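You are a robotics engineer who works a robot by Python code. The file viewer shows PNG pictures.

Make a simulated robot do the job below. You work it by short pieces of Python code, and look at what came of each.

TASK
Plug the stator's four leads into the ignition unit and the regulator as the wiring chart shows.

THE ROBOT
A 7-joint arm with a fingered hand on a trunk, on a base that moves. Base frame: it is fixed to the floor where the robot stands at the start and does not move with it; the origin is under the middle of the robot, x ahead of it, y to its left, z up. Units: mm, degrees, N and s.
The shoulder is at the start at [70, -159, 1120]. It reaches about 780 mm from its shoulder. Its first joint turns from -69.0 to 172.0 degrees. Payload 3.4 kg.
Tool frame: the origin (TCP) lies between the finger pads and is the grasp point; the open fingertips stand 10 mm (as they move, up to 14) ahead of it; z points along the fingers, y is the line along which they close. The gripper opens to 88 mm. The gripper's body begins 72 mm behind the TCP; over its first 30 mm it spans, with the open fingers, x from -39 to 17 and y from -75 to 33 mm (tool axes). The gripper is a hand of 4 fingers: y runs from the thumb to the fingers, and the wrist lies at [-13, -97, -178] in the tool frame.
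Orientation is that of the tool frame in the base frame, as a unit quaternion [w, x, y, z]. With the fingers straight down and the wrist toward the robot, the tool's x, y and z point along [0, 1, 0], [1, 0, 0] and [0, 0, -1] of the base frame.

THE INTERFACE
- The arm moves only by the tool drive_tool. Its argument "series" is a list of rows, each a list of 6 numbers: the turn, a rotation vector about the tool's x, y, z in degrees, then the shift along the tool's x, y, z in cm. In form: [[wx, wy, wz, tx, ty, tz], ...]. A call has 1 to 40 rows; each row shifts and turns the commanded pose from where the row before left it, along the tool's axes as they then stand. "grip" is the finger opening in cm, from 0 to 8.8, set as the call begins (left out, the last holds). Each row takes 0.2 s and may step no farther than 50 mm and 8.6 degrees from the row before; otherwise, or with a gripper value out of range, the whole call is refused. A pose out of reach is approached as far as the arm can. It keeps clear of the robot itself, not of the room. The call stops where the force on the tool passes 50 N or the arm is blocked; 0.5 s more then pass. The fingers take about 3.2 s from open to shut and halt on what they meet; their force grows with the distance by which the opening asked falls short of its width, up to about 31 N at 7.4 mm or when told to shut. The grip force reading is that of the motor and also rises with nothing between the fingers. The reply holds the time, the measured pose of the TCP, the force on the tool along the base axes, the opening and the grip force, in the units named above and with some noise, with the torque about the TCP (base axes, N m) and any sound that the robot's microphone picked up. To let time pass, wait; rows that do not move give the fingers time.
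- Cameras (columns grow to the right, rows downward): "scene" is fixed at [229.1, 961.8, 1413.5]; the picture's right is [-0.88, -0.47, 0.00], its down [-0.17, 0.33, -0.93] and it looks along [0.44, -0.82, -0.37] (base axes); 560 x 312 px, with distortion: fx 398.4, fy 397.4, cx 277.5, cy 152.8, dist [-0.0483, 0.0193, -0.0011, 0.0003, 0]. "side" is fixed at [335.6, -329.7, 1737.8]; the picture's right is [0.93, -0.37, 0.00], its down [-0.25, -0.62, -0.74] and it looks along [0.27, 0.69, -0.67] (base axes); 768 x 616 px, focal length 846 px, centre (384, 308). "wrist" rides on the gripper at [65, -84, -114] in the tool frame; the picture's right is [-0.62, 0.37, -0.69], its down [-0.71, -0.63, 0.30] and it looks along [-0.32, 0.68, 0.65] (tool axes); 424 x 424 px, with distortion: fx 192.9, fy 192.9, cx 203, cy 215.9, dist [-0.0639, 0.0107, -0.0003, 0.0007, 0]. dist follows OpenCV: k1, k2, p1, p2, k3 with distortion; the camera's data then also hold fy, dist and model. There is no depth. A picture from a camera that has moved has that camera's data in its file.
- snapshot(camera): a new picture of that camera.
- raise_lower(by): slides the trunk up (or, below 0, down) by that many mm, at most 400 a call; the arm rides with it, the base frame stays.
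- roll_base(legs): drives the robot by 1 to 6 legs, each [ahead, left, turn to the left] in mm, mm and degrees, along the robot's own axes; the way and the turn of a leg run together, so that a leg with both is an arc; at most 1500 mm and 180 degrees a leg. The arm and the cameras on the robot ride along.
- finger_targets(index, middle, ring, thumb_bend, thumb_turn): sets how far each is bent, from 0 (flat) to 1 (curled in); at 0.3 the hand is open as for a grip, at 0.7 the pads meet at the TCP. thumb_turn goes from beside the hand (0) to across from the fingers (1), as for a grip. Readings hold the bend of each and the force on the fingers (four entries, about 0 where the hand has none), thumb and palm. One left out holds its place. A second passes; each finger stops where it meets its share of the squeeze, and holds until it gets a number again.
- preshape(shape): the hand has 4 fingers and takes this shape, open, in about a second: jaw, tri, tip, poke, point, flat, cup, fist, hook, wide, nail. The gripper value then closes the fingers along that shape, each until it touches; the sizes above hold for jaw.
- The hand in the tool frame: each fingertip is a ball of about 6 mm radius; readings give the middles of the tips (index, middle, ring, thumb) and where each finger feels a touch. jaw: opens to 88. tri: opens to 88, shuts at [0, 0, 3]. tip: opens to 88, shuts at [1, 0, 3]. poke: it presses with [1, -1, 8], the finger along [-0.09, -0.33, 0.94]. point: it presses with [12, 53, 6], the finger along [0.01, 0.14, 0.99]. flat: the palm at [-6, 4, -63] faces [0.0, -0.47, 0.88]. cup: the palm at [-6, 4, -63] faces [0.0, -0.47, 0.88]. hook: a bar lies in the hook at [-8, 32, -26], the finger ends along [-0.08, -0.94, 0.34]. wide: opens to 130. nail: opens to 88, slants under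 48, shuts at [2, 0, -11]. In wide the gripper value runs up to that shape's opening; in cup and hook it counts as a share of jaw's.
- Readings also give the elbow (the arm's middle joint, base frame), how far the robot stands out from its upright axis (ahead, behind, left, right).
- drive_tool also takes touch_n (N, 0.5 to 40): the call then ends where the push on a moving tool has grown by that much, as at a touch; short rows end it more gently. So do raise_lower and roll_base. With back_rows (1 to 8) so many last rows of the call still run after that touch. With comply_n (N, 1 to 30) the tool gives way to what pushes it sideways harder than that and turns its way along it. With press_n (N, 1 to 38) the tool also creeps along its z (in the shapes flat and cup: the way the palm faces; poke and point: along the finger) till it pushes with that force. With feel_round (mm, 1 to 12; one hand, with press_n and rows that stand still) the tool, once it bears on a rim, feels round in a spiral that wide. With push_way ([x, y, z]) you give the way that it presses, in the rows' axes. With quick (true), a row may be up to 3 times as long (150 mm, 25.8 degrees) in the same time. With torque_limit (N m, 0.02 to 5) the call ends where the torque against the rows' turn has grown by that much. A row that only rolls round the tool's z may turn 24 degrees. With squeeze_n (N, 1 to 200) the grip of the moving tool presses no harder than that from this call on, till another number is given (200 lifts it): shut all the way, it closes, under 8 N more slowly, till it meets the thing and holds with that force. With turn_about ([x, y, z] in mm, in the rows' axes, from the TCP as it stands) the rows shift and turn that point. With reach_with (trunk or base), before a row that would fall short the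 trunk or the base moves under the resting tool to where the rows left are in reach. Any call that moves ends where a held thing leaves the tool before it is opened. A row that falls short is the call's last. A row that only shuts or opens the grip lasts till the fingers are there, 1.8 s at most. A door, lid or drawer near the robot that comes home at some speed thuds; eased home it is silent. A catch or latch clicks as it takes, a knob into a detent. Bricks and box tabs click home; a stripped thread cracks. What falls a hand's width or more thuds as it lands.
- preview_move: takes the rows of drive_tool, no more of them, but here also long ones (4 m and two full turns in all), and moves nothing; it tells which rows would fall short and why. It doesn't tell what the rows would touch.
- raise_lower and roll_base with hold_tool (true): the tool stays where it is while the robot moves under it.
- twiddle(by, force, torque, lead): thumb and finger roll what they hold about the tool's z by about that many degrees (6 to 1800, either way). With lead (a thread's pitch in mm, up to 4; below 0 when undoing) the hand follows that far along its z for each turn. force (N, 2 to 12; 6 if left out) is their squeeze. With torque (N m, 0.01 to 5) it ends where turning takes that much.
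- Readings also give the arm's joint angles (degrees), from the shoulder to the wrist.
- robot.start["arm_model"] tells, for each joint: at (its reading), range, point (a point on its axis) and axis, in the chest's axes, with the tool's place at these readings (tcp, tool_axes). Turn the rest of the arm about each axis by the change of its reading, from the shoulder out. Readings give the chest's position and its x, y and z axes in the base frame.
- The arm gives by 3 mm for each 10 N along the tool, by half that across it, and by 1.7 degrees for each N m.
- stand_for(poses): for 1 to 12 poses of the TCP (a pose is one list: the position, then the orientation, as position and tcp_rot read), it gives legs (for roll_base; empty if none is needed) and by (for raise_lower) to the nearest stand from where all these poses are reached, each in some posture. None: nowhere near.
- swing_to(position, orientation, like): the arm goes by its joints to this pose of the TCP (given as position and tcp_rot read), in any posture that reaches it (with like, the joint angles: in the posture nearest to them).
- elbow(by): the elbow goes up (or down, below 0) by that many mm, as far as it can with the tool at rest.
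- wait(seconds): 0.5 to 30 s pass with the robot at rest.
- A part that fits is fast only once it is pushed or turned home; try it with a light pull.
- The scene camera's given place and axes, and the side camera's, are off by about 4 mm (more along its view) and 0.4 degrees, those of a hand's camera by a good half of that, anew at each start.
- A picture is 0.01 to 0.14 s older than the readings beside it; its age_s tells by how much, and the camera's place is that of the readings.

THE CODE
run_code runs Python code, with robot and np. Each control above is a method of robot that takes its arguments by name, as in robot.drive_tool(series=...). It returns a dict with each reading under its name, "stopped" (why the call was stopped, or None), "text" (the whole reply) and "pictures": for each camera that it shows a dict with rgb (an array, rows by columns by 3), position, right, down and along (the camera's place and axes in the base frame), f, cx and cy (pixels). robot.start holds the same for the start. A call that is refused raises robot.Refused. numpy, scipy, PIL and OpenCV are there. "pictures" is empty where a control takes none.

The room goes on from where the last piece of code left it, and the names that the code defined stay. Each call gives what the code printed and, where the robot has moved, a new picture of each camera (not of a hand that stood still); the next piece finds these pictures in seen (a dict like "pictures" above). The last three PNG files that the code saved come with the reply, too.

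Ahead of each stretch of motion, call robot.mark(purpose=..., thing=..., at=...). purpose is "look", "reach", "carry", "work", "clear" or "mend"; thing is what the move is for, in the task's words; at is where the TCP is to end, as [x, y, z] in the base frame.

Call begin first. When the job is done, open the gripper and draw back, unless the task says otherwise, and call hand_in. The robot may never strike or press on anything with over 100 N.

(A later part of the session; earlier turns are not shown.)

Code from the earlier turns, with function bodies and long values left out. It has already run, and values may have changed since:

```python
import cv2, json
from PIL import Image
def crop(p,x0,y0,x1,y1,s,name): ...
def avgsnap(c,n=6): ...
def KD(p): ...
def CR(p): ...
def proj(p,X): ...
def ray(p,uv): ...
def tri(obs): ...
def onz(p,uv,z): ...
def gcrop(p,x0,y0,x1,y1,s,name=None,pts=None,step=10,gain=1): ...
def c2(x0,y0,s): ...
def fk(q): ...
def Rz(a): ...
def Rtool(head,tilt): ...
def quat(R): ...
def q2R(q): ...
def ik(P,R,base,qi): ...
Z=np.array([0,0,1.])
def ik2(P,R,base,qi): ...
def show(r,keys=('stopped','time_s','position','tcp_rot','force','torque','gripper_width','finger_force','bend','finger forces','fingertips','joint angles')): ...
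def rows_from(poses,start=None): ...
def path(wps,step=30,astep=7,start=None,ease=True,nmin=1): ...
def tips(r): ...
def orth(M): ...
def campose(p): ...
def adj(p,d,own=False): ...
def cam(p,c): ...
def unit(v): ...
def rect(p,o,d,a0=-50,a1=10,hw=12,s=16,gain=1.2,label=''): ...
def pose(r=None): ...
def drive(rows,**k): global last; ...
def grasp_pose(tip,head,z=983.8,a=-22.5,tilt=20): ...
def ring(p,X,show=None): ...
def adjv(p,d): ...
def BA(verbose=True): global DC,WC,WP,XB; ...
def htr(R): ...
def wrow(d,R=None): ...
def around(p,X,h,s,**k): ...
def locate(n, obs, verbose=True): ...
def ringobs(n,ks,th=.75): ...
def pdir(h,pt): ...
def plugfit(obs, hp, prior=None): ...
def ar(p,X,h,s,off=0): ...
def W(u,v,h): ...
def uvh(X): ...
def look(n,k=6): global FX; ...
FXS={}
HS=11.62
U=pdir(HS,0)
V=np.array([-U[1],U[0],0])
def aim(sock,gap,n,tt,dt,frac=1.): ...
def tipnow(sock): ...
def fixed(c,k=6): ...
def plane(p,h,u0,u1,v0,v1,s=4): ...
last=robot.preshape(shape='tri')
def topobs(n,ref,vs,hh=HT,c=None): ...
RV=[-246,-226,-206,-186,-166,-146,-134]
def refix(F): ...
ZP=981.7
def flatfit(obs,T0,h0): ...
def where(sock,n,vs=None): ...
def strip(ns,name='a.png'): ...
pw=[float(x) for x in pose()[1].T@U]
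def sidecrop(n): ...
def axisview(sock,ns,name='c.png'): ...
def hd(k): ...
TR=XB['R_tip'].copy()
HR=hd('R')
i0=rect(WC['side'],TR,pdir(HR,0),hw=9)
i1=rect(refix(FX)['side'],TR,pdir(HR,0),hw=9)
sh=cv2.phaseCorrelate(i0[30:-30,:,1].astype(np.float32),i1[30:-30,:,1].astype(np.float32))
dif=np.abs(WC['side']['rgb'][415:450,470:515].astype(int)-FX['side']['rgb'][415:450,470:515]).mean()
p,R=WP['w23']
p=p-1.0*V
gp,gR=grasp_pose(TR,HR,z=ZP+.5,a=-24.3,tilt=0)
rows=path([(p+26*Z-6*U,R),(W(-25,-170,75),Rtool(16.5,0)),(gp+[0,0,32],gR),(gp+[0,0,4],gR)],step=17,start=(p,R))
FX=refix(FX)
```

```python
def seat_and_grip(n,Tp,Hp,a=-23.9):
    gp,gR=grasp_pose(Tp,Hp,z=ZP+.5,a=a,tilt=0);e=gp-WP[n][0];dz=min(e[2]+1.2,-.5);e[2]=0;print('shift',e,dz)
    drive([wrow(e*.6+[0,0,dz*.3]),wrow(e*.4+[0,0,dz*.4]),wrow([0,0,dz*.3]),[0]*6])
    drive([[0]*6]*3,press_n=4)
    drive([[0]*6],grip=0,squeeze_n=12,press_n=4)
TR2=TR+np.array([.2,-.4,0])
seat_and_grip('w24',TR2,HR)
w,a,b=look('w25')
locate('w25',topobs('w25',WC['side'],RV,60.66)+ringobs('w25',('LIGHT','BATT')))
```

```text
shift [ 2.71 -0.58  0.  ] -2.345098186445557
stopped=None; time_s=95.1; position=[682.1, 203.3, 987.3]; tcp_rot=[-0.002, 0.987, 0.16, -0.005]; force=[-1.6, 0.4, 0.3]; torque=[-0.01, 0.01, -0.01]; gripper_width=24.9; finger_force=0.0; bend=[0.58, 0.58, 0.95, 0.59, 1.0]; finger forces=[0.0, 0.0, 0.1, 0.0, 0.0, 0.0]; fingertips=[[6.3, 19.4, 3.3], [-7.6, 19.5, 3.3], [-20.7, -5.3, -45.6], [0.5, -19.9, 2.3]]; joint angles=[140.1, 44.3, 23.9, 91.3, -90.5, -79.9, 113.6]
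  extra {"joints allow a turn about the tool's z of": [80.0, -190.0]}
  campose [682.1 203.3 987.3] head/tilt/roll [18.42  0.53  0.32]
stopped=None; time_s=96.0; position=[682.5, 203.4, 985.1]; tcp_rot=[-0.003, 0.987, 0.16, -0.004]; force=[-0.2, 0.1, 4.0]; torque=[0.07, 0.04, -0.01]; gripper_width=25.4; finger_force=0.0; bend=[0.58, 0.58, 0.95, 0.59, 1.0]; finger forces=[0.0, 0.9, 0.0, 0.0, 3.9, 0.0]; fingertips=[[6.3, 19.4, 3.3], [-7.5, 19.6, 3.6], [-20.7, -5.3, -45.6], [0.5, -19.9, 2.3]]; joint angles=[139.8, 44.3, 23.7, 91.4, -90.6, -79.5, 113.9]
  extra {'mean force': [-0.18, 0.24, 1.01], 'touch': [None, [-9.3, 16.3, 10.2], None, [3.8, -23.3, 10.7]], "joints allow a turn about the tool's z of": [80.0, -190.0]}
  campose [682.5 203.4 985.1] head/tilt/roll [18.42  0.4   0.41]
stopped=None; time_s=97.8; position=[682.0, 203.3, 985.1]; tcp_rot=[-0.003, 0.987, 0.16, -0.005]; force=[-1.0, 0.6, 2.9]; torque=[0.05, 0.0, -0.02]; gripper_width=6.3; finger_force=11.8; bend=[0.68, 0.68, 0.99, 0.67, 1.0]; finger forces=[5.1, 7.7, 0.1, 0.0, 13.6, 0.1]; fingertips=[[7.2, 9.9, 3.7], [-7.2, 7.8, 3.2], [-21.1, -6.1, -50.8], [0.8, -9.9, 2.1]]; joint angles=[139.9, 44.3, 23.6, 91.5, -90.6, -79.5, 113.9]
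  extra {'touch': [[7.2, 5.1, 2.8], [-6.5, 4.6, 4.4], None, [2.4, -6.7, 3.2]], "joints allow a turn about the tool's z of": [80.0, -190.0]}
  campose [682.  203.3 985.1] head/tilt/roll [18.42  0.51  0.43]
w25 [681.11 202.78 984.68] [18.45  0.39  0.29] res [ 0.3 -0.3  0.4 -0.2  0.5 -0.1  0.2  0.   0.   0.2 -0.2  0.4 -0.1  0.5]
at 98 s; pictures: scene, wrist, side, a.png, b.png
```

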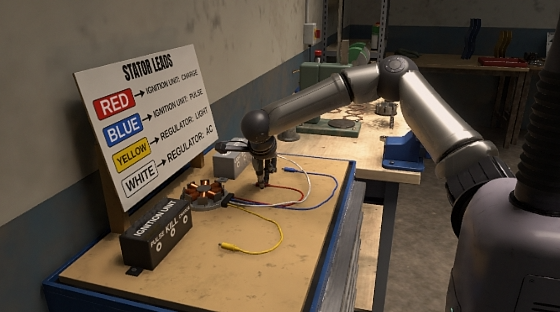

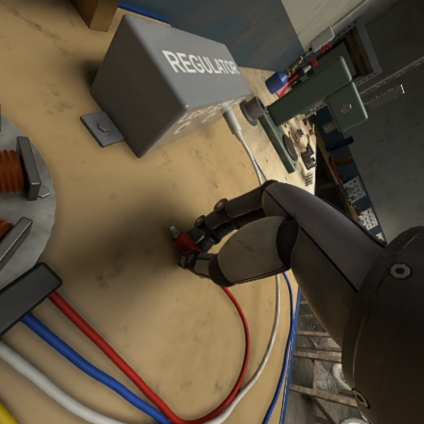

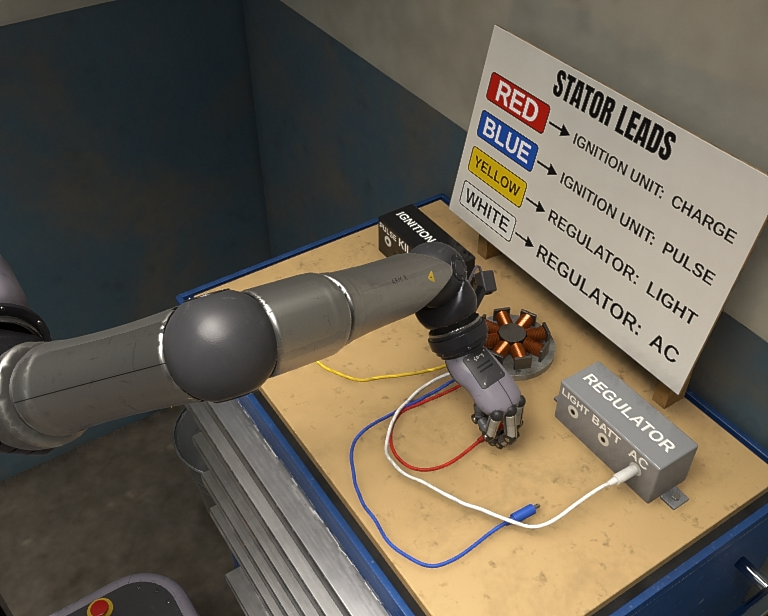

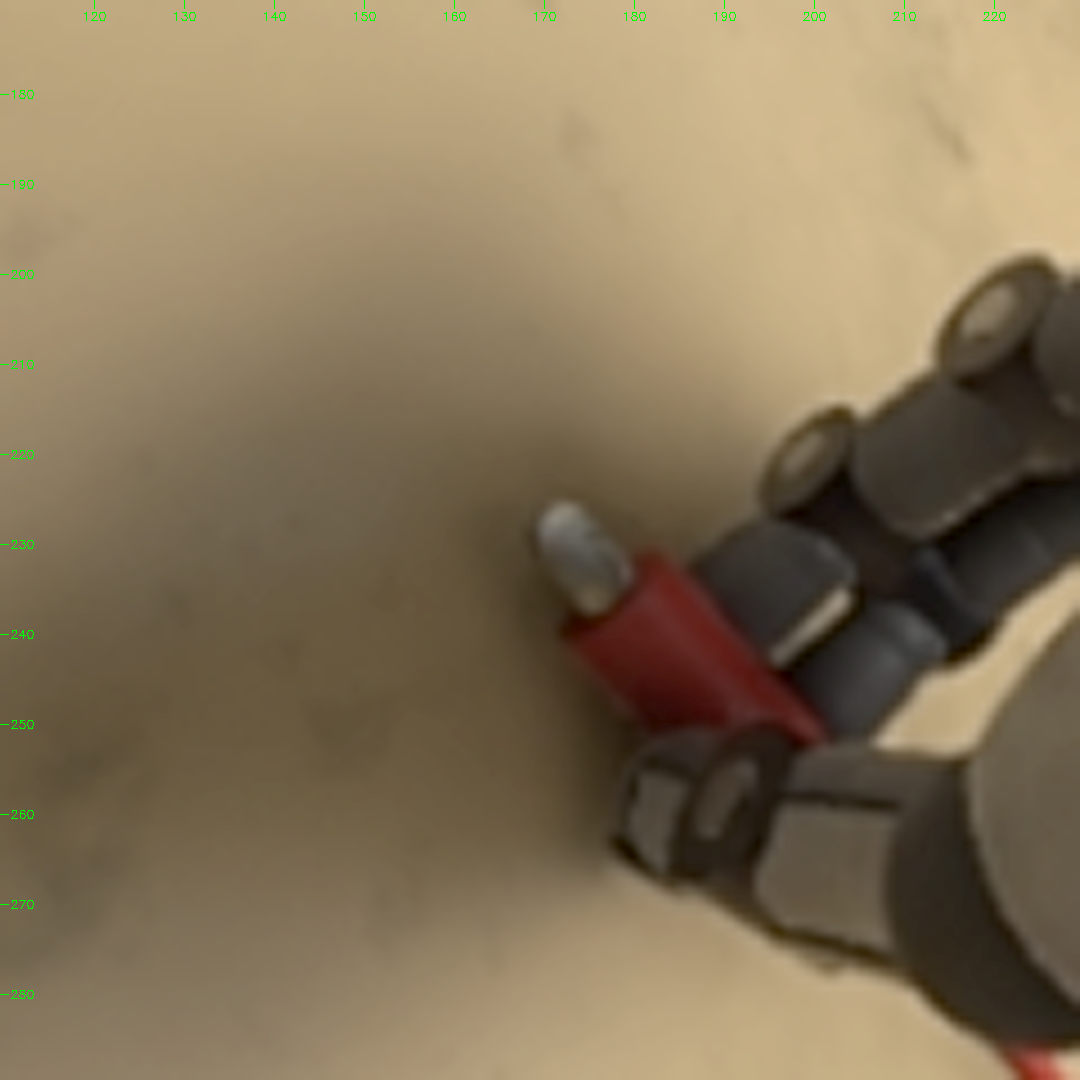

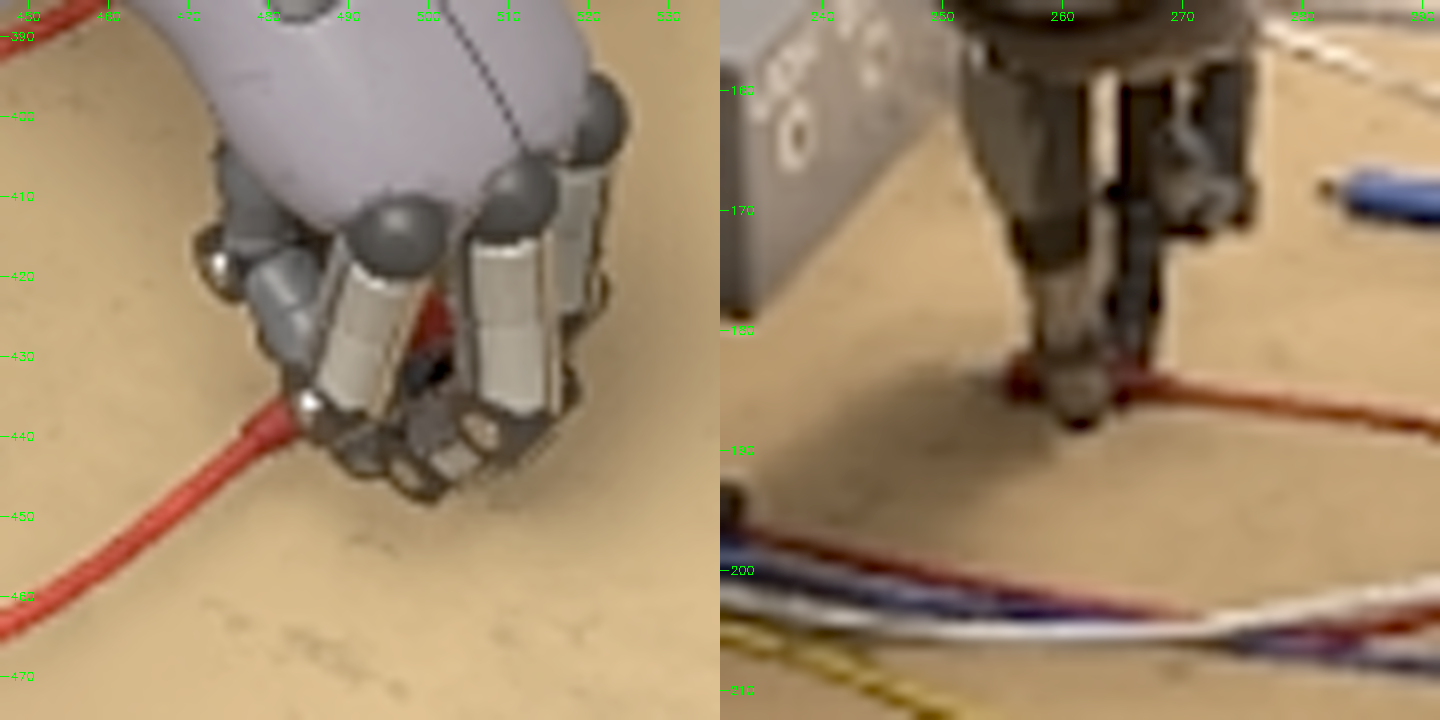

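```python
IV=[136,151,166,181,196,211,226,243]
p,R=WP['w25'];Rg=Rtool(HS+1.5,0.5);end=XB['CHARGE']-17*U-Rg@np.array([23.6,0,3.2])
robot.mark(purpose='carry',thing="the red lead's plug, to the ignition unit's CHARGE socket",at=end.tolist())
lift=[wrow([0,0,4],R),wrow([0,0,8],R)]
rows=lift+path([(W(-48,-88,65),R),(W(-50,-50,112),Rtool(16,0)),(W(-50,10,132),Rg),(W(-40,85,108),Rg),(W(-20,134,56),Rg),(end,Rg)],step=22,start=(p+11*Z,R))
print(len(rows),robot.preview_move(series=rows)['text'])
drive(rows);print(end)
w,a,b=look('w26')
o=topobs('w26',WC['side'],IV,60.66);locate('w26',o)
Image.fromarray(np.vstack([plane(p,60.66,25,100,105,275,5) for p in(WC['side'],WC['w2'],WC['w26'])])).save('c.png')
```

```text
22 every row is in reach
fingertips at the last pose, as now bent (base frame): [[681.0, 440.0, 1009.0], [667.0, 437.0, 1009.0], [650.0, 448.0, 1063.0], [671.0, 457.0, 1010.0]]
stopped=None; time_s=102.8; position=[669.5, 446.2, 1011.8]; tcp_rot=[-0.001, 0.993, 0.115, 0.006]; force=[0.2, -0.6, -0.6]; torque=[0.01, -0.02, -0.01]; gripper_width=5.3; finger_force=12.0; bend=[0.67, 0.68, 1.0, 0.67, 1.0]; finger forces=[4.5, 7.2, 0.0, 0.1, 11.4, 0.0]; fingertips=[[8.1, 8.9, 3.4], [-5.9, 7.7, 3.2], [-20.5, -3.8, -56.2], [0.8, -9.9, 2.1]]; joint angles=[128.0, 9.9, 39.8, 74.7, -68.5, -92.2, 131.5]
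  extra {'touch': [[7.7, 4.6, 4.1], [-6.8, 5.6, 4.2], None, [0.7, -6.3, 3.5]], "joints allow a turn about the tool's z of": [50.0, -230.0]}
  campose [ 669.5  446.2 1011.8] head/tilt/roll [13.21 -0.7   0.03]
[ 672.19  446.79 1012.65]
w26 [ 670.43  446.94 1011.42] [13.26 -0.74 -0.02] res [-0.5 -0.6  0.2 -0.  -0.1  0.3]
at 103 s; pictures: scene, wrist, side, a.png, b.png, c.png
```

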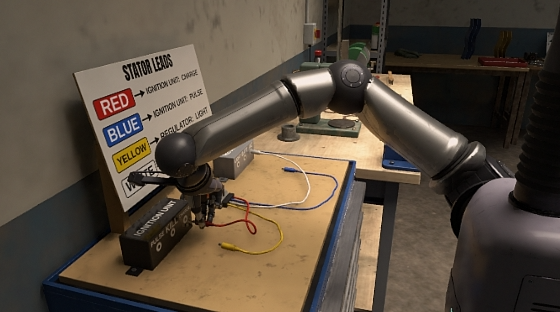

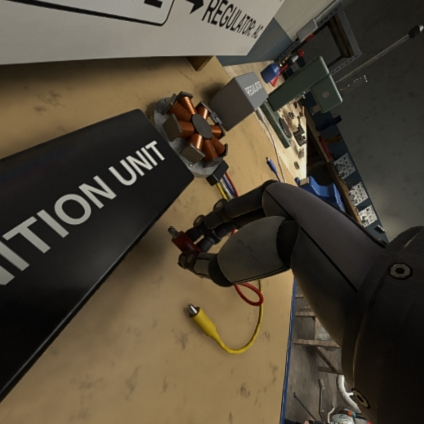

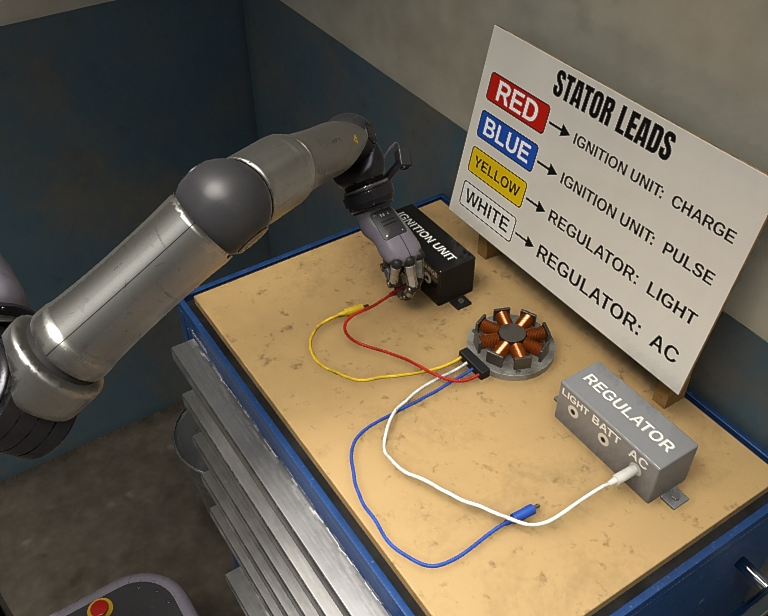

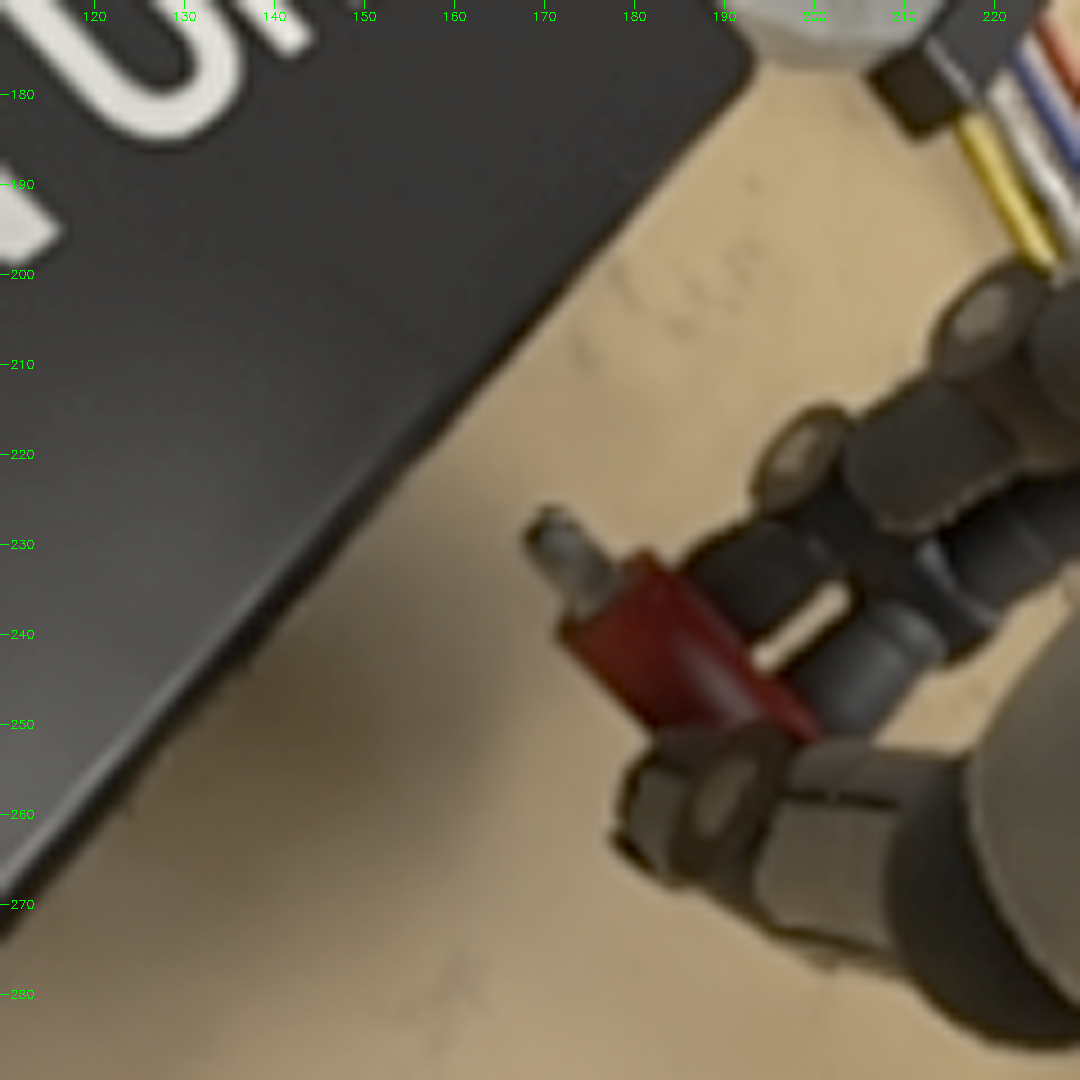

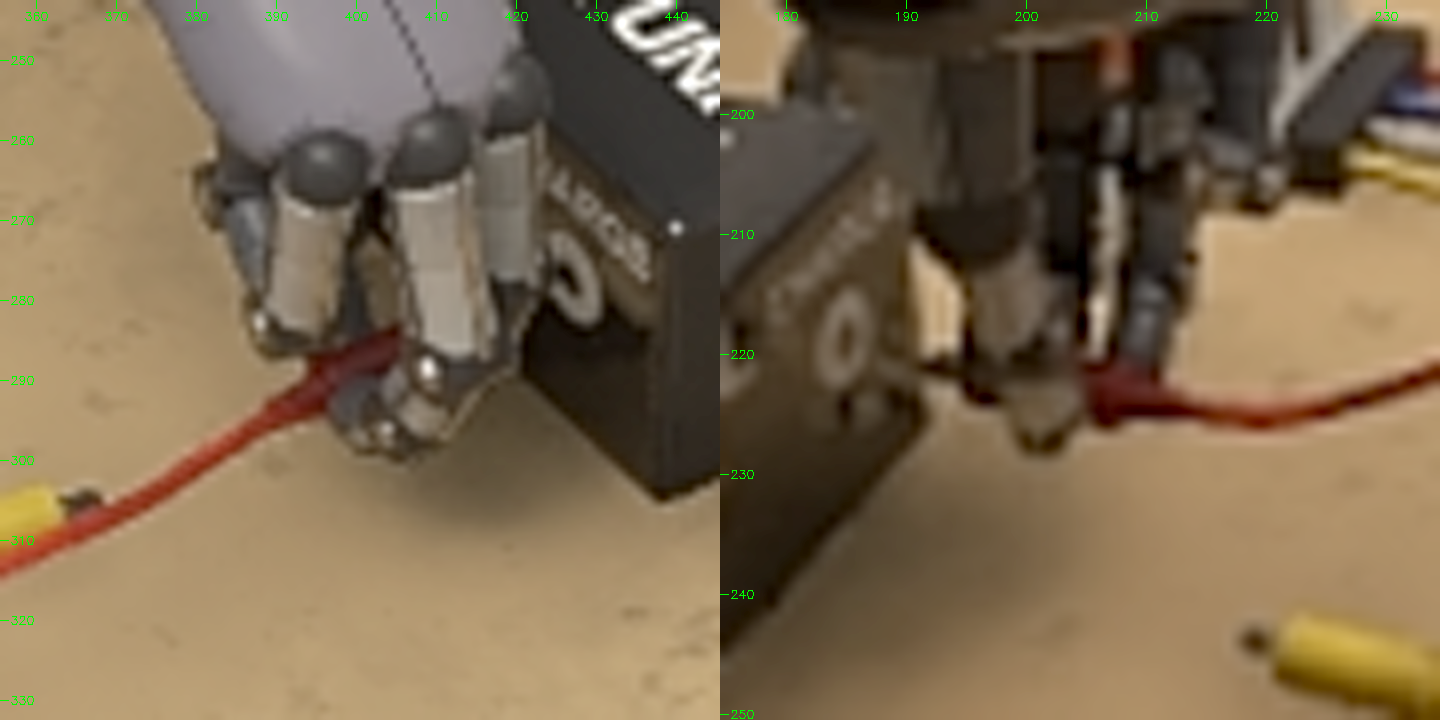

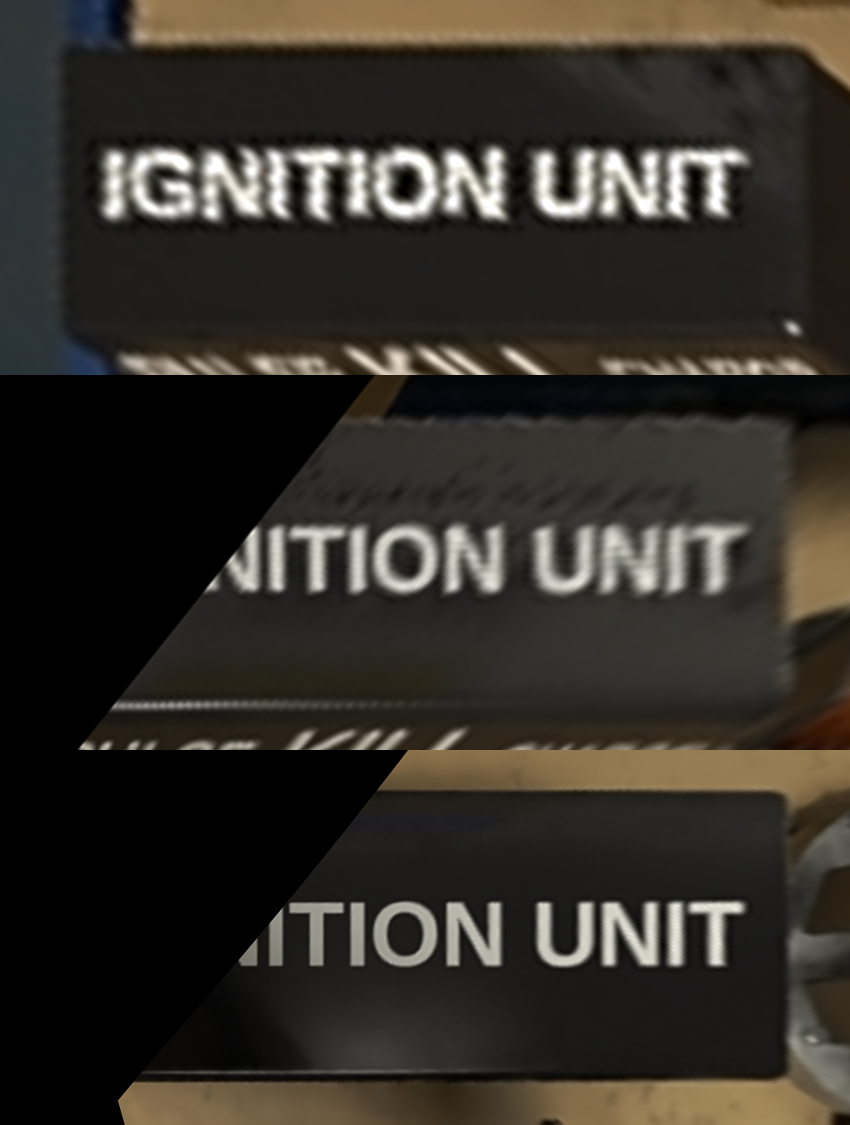

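```python
FX=refix(FX)
T,d,tt,dt=plugfit([(WC['w26'],0,w(553,536),.3,.5),(WC['w26'],-6.7,w(605,592),.3,.5),(WC['w26'],-15,w(678,670),.3,10),(FX['side'],-43,a(266,420),.3,1),(FX['side'],-25,a(368,353),.6,10),(FX['scene'],0,b(930,367),.4,.8),(FX['scene'],-43,b(1180,407),.3,2)],WP['w26'],prior=([0,-.7,3.7],.5))
print('tip',uvh(T),'socket',uvh(XB['CHARGE']))
Image.fromarray(np.vstack([rect(p,T,d,a0=-55,a1=30,s=14,hw=10,gain=1.5) for p in(WC['w26'],FX['side'],FX['scene'])])).save('a.png')
```

```text
tip [ 694.5   453.57 1009.52] head,pitch [13.23  2.83] sd [0.28 0.59 0.72 1.   1.2 ] 
 in tool: tip [24.92 -0.93  2.22] dir [0.999, 0.001, -0.036] axis at pinch [ 2.   -0.94  3.05] a -22.9 res [ 0.1 -0.2  0.2 -0.   0.4  0.2  0.1  0.9 -2.8 -0.2 -1.4 -0.3  0.   0.   0.2 -0.5 -1.1 -0.   0.1]
tip [ 15.79 143.83  32.52] socket [ 33.19 142.31  32.65]
at 103 s; pictures: a.png
```

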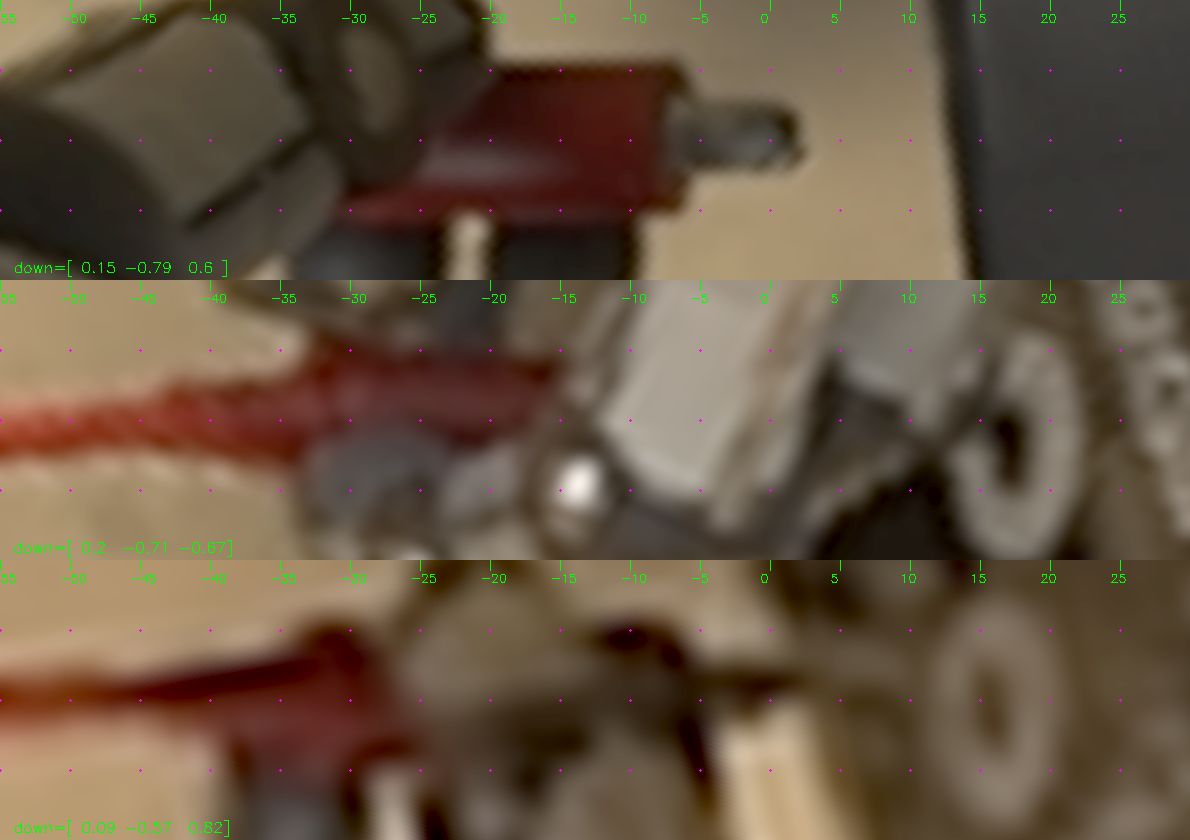

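```python
T,d,tt,dt=plugfit([(WC['w26'],0,w(553,536),.3,.5),(WC['w26'],-6.7,w(605,592),.3,.5),(WC['w26'],-15,w(678,670),.3,10),(FX['side'],-43,a(266,420),.3,1),(FX['scene'],0,b(930,367),.4,.8),(FX['scene'],-43,b(1180,407),.3,2)],WP['w26'],prior=([0,-.7,3.7],.5))
R2=Rtool(HS+.2,0.3);p2=XB['CHARGE']-4.3*U-R2@tt
robot.mark(purpose='work',thing="the red lead's plug, into the ignition unit's CHARGE socket",at=(p2+11*U).tolist())
drive(path([(p2,R2)],step=5,start=WP['w26']))
w,a,b=look('w27');e=where('CHARGE','w27')
def axisview(sock,ns,name='c.png'):
    ims=[np.hstack([rect(p,XB[sock],U,a0=-52,a1=8,hw=11,s=8,gain=g,label=n) for p,g in((WC[n],1.8),(refix(FXS[n])['side'],1.2),(refix(FXS[n])['scene'],1.6))]) for n in ns]
    Image.fromarray(np.vstack(ims)).save(name)
axisview('CHARGE',['w26','w27'])
```

```text
tip [ 694.37  452.63 1008.34] head,pitch [12.14  1.3 ] sd [0.28 0.65 0.8  1.07 1.29] 
 in tool: tip [24.56 -0.05  3.39] dir [1.0, 0.019, -0.01] axis at pinch [ 2.02 -0.49  3.61] a -22.6 res [ 0.1 -0.   0.1  0.1  0.3  0.2  0.   0.6 -0.8 -0.9 -0.  -0.1 -0.1  0.3 -0.1 -0.   0. ]
stopped=None; time_s=104.2; position=[685.6, 450.6, 1013.2]; tcp_rot=[-0.001, 0.995, 0.104, 0.003]; force=[0.2, -0.2, 0.2]; torque=[0.0, -0.01, -0.01]; gripper_width=5.1; finger_force=12.0; bend=[0.67, 0.69, 1.0, 0.67, 1.0]; finger forces=[5.0, 6.0, 0.0, 0.0, 10.9, 0.0]; fingertips=[[7.7, 9.2, 3.7], [-8.0, 6.8, 3.1], [-20.5, -3.8, -56.2], [0.9, -9.7, 3.3]]; joint angles=[125.3, 7.8, 39.4, 67.7, -67.6, -93.6, 128.6]
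  extra {'touch': [[7.6, 5.1, 4.7], [-7.2, 3.9, 4.7], None, [1.0, -6.2, 3.2]], "joints allow a turn about the tool's z of": [40.0, -220.0]}
  campose [ 685.6  450.6 1013.2] head/tilt/roll [11.93 -0.35  0.08]
  by picture: pin depth -0.2 (9 = home), off v 0.2 h -0.3; force uvh [ 0.16 -0.24  0.2 ] [11.9  -0.41  0.08]
at 105 s; pictures: scene, wrist, side, a.png, b.png, c.png
```

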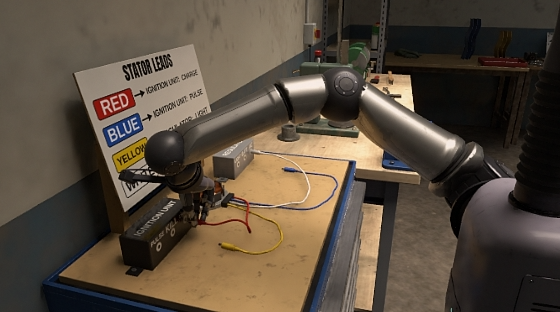

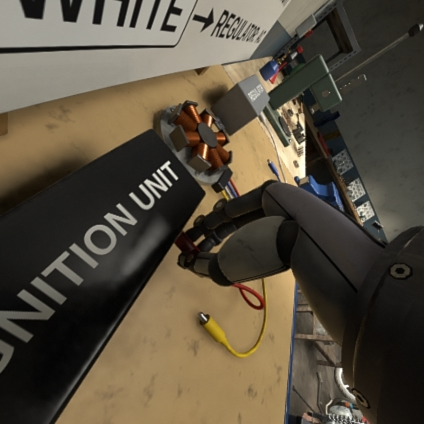

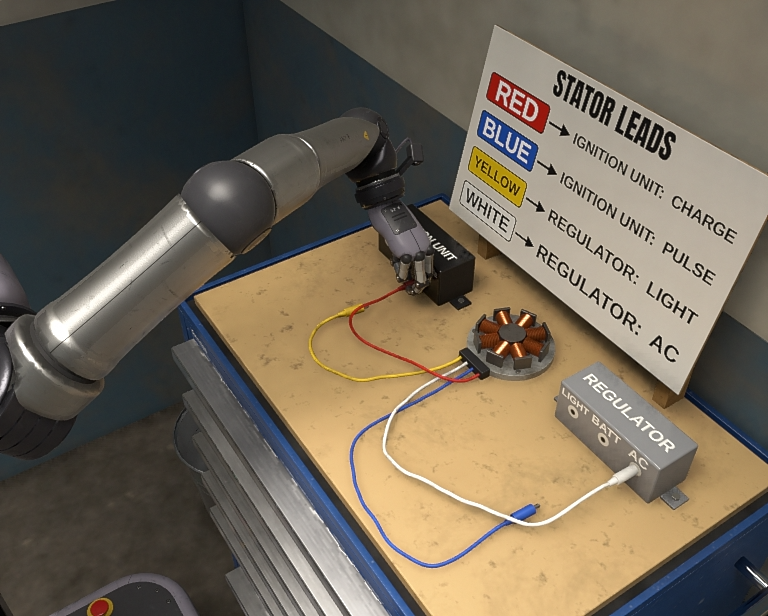

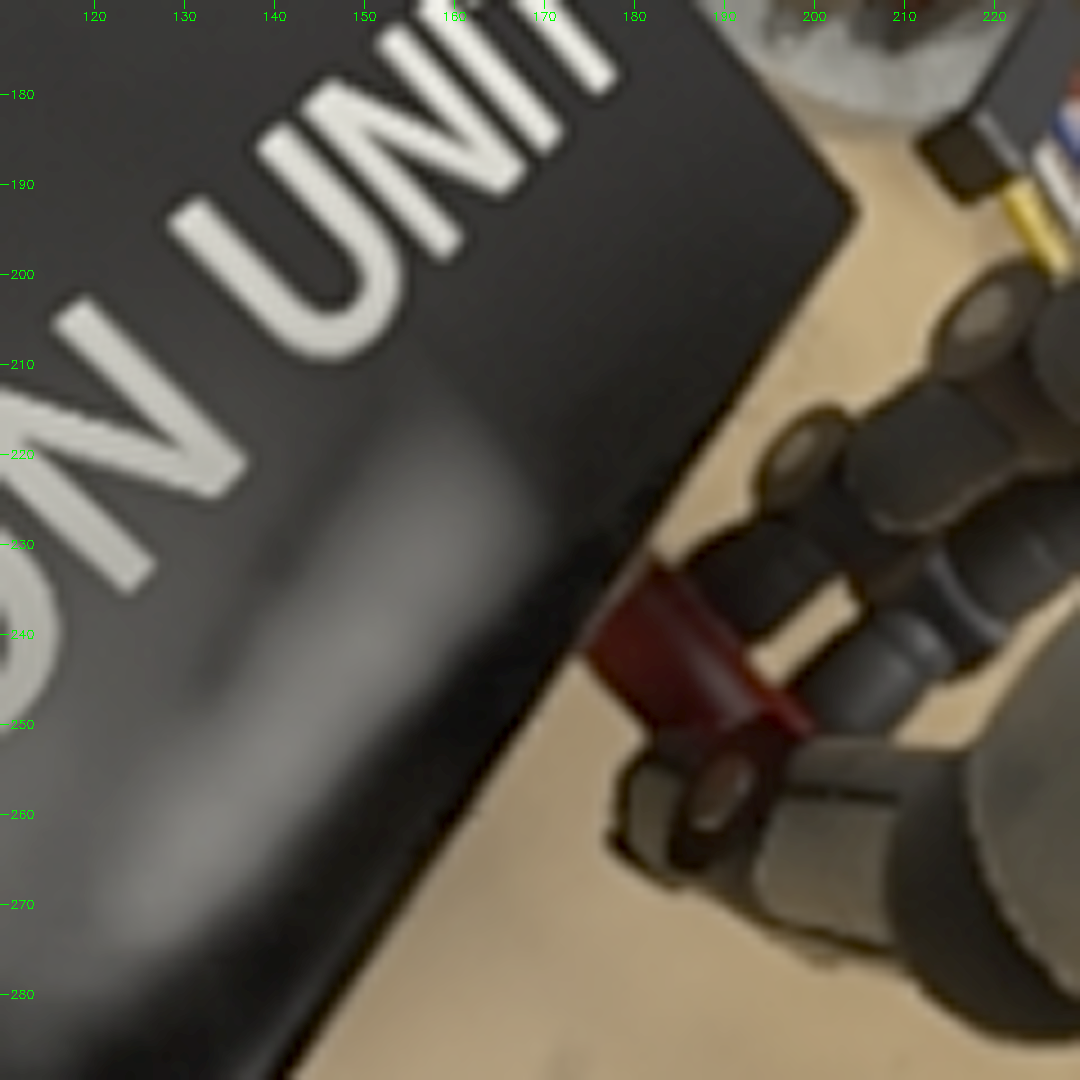

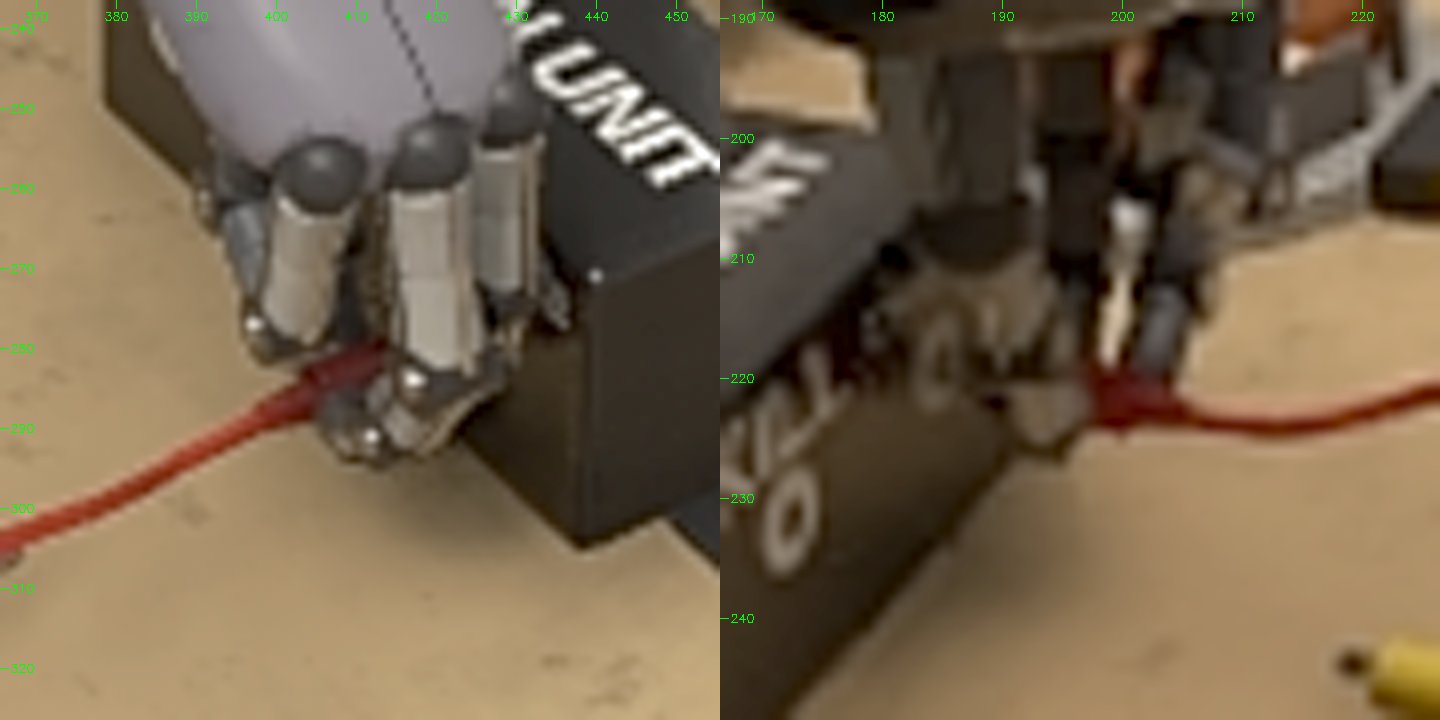

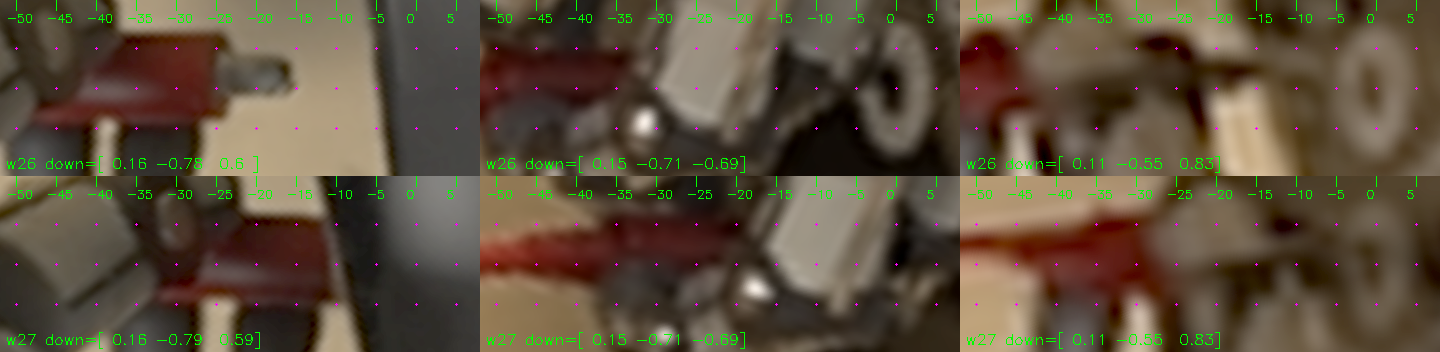

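```python
pw=[float(x) for x in pose()[1].T@U]
c=-e[1]*V-e[2]*Z
drive([wrow(1.2*U+c*.15)]*5+[[0]*6]*2)
w,a,b=look('w28',4);e=where('CHARGE','w28');ns=['w27','w28']
Fu=np.array(last['mean force'])@U
if e[0]+2.3>2.0 and np.hypot(e[1],e[2])<2 and Fu>-8:
    c=-e[1]*V-e[2]*Z
    r=drive([wrow(.6*U+c*.25)]*4+[[0]*6]*7,press_n=14,push_way=pw)
    w,a,b=look('w29',4);e=where('CHARGE','w29');ns.append('w29')
axisview('CHARGE',ns)
```

```text
stopped=None; time_s=106.0; position=[690.1, 450.2, 1014.4]; tcp_rot=[-0.001, 0.995, 0.104, 0.003]; force=[-3.9, -0.7, 0.1]; torque=[-0.03, 0.05, 0.0]; gripper_width=4.7; finger_force=11.5; bend=[0.68, 0.68, 1.0, 0.67, 1.0]; finger forces=[4.4, 6.9, 0.0, 0.0, 11.0, 0.0]; fingertips=[[6.4, 8.1, 3.0], [-8.7, 7.6, 3.2], [-20.5, -3.8, -56.2], [-1.0, -9.9, 3.8]]; joint angles=[124.5, 7.2, 39.2, 65.5, -67.6, -93.8, 127.3]
  extra {'mean force': [-3.87, -1.23, -0.05], 'touch': [[7.1, 5.1, 3.3], [-8.5, 5.1, 3.4], None, [-1.2, -6.9, 3.2]], "joints allow a turn about the tool's z of": [30.0, -210.0]}
  campose [ 690.1  450.2 1014.4] head/tilt/roll [11.93 -0.35  0.08]
  by picture: pin depth 3.5 (9 = home), off v -0.9 h 0.9; force uvh [-4.04 -0.43 -0.05] [11.94 -0.37  0.06]
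stopped=None; time_s=108.9; position=[693.7, 451.9, 1014.2]; tcp_rot=[0.001, 0.995, 0.104, -0.001]; force=[-10.6, -4.5, 0.6]; torque=[-0.01, 0.05, -0.01]; gripper_width=6.0; finger_force=11.9; bend=[0.69, 0.68, 1.0, 0.67, 1.0]; finger forces=[6.3, 6.9, 0.1, 0.0, 11.5, 0.0]; fingertips=[[6.4, 8.1, 3.0], [-8.7, 7.6, 3.2], [-20.5, -3.8, -56.2], [0.3, -9.8, 3.2]]; joint angles=[123.1, 6.0, 39.0, 62.2, -67.3, -94.4, 125.7]
  extra {'mean force': [-10.18, -3.8, 0.68], 'touch': [[7.8, 5.0, 3.2], [-7.5, 3.7, 3.9], None, [-2.3, -7.4, 2.6]], "joints allow a turn about the tool's z of": [30.0, -200.0]}
  campose [ 693.7  451.9 1014.2] head/tilt/roll [11.93  0.13 -0.1 ]
  by picture: pin depth 7.6 (9 = home), off v -0.3 h 0.2; force uvh [-10.74  -1.67   0.68] [11.87  0.07 -0.1 ]
at 109 s; pictures: scene, wrist, side, a.png, b.png, c.png
```

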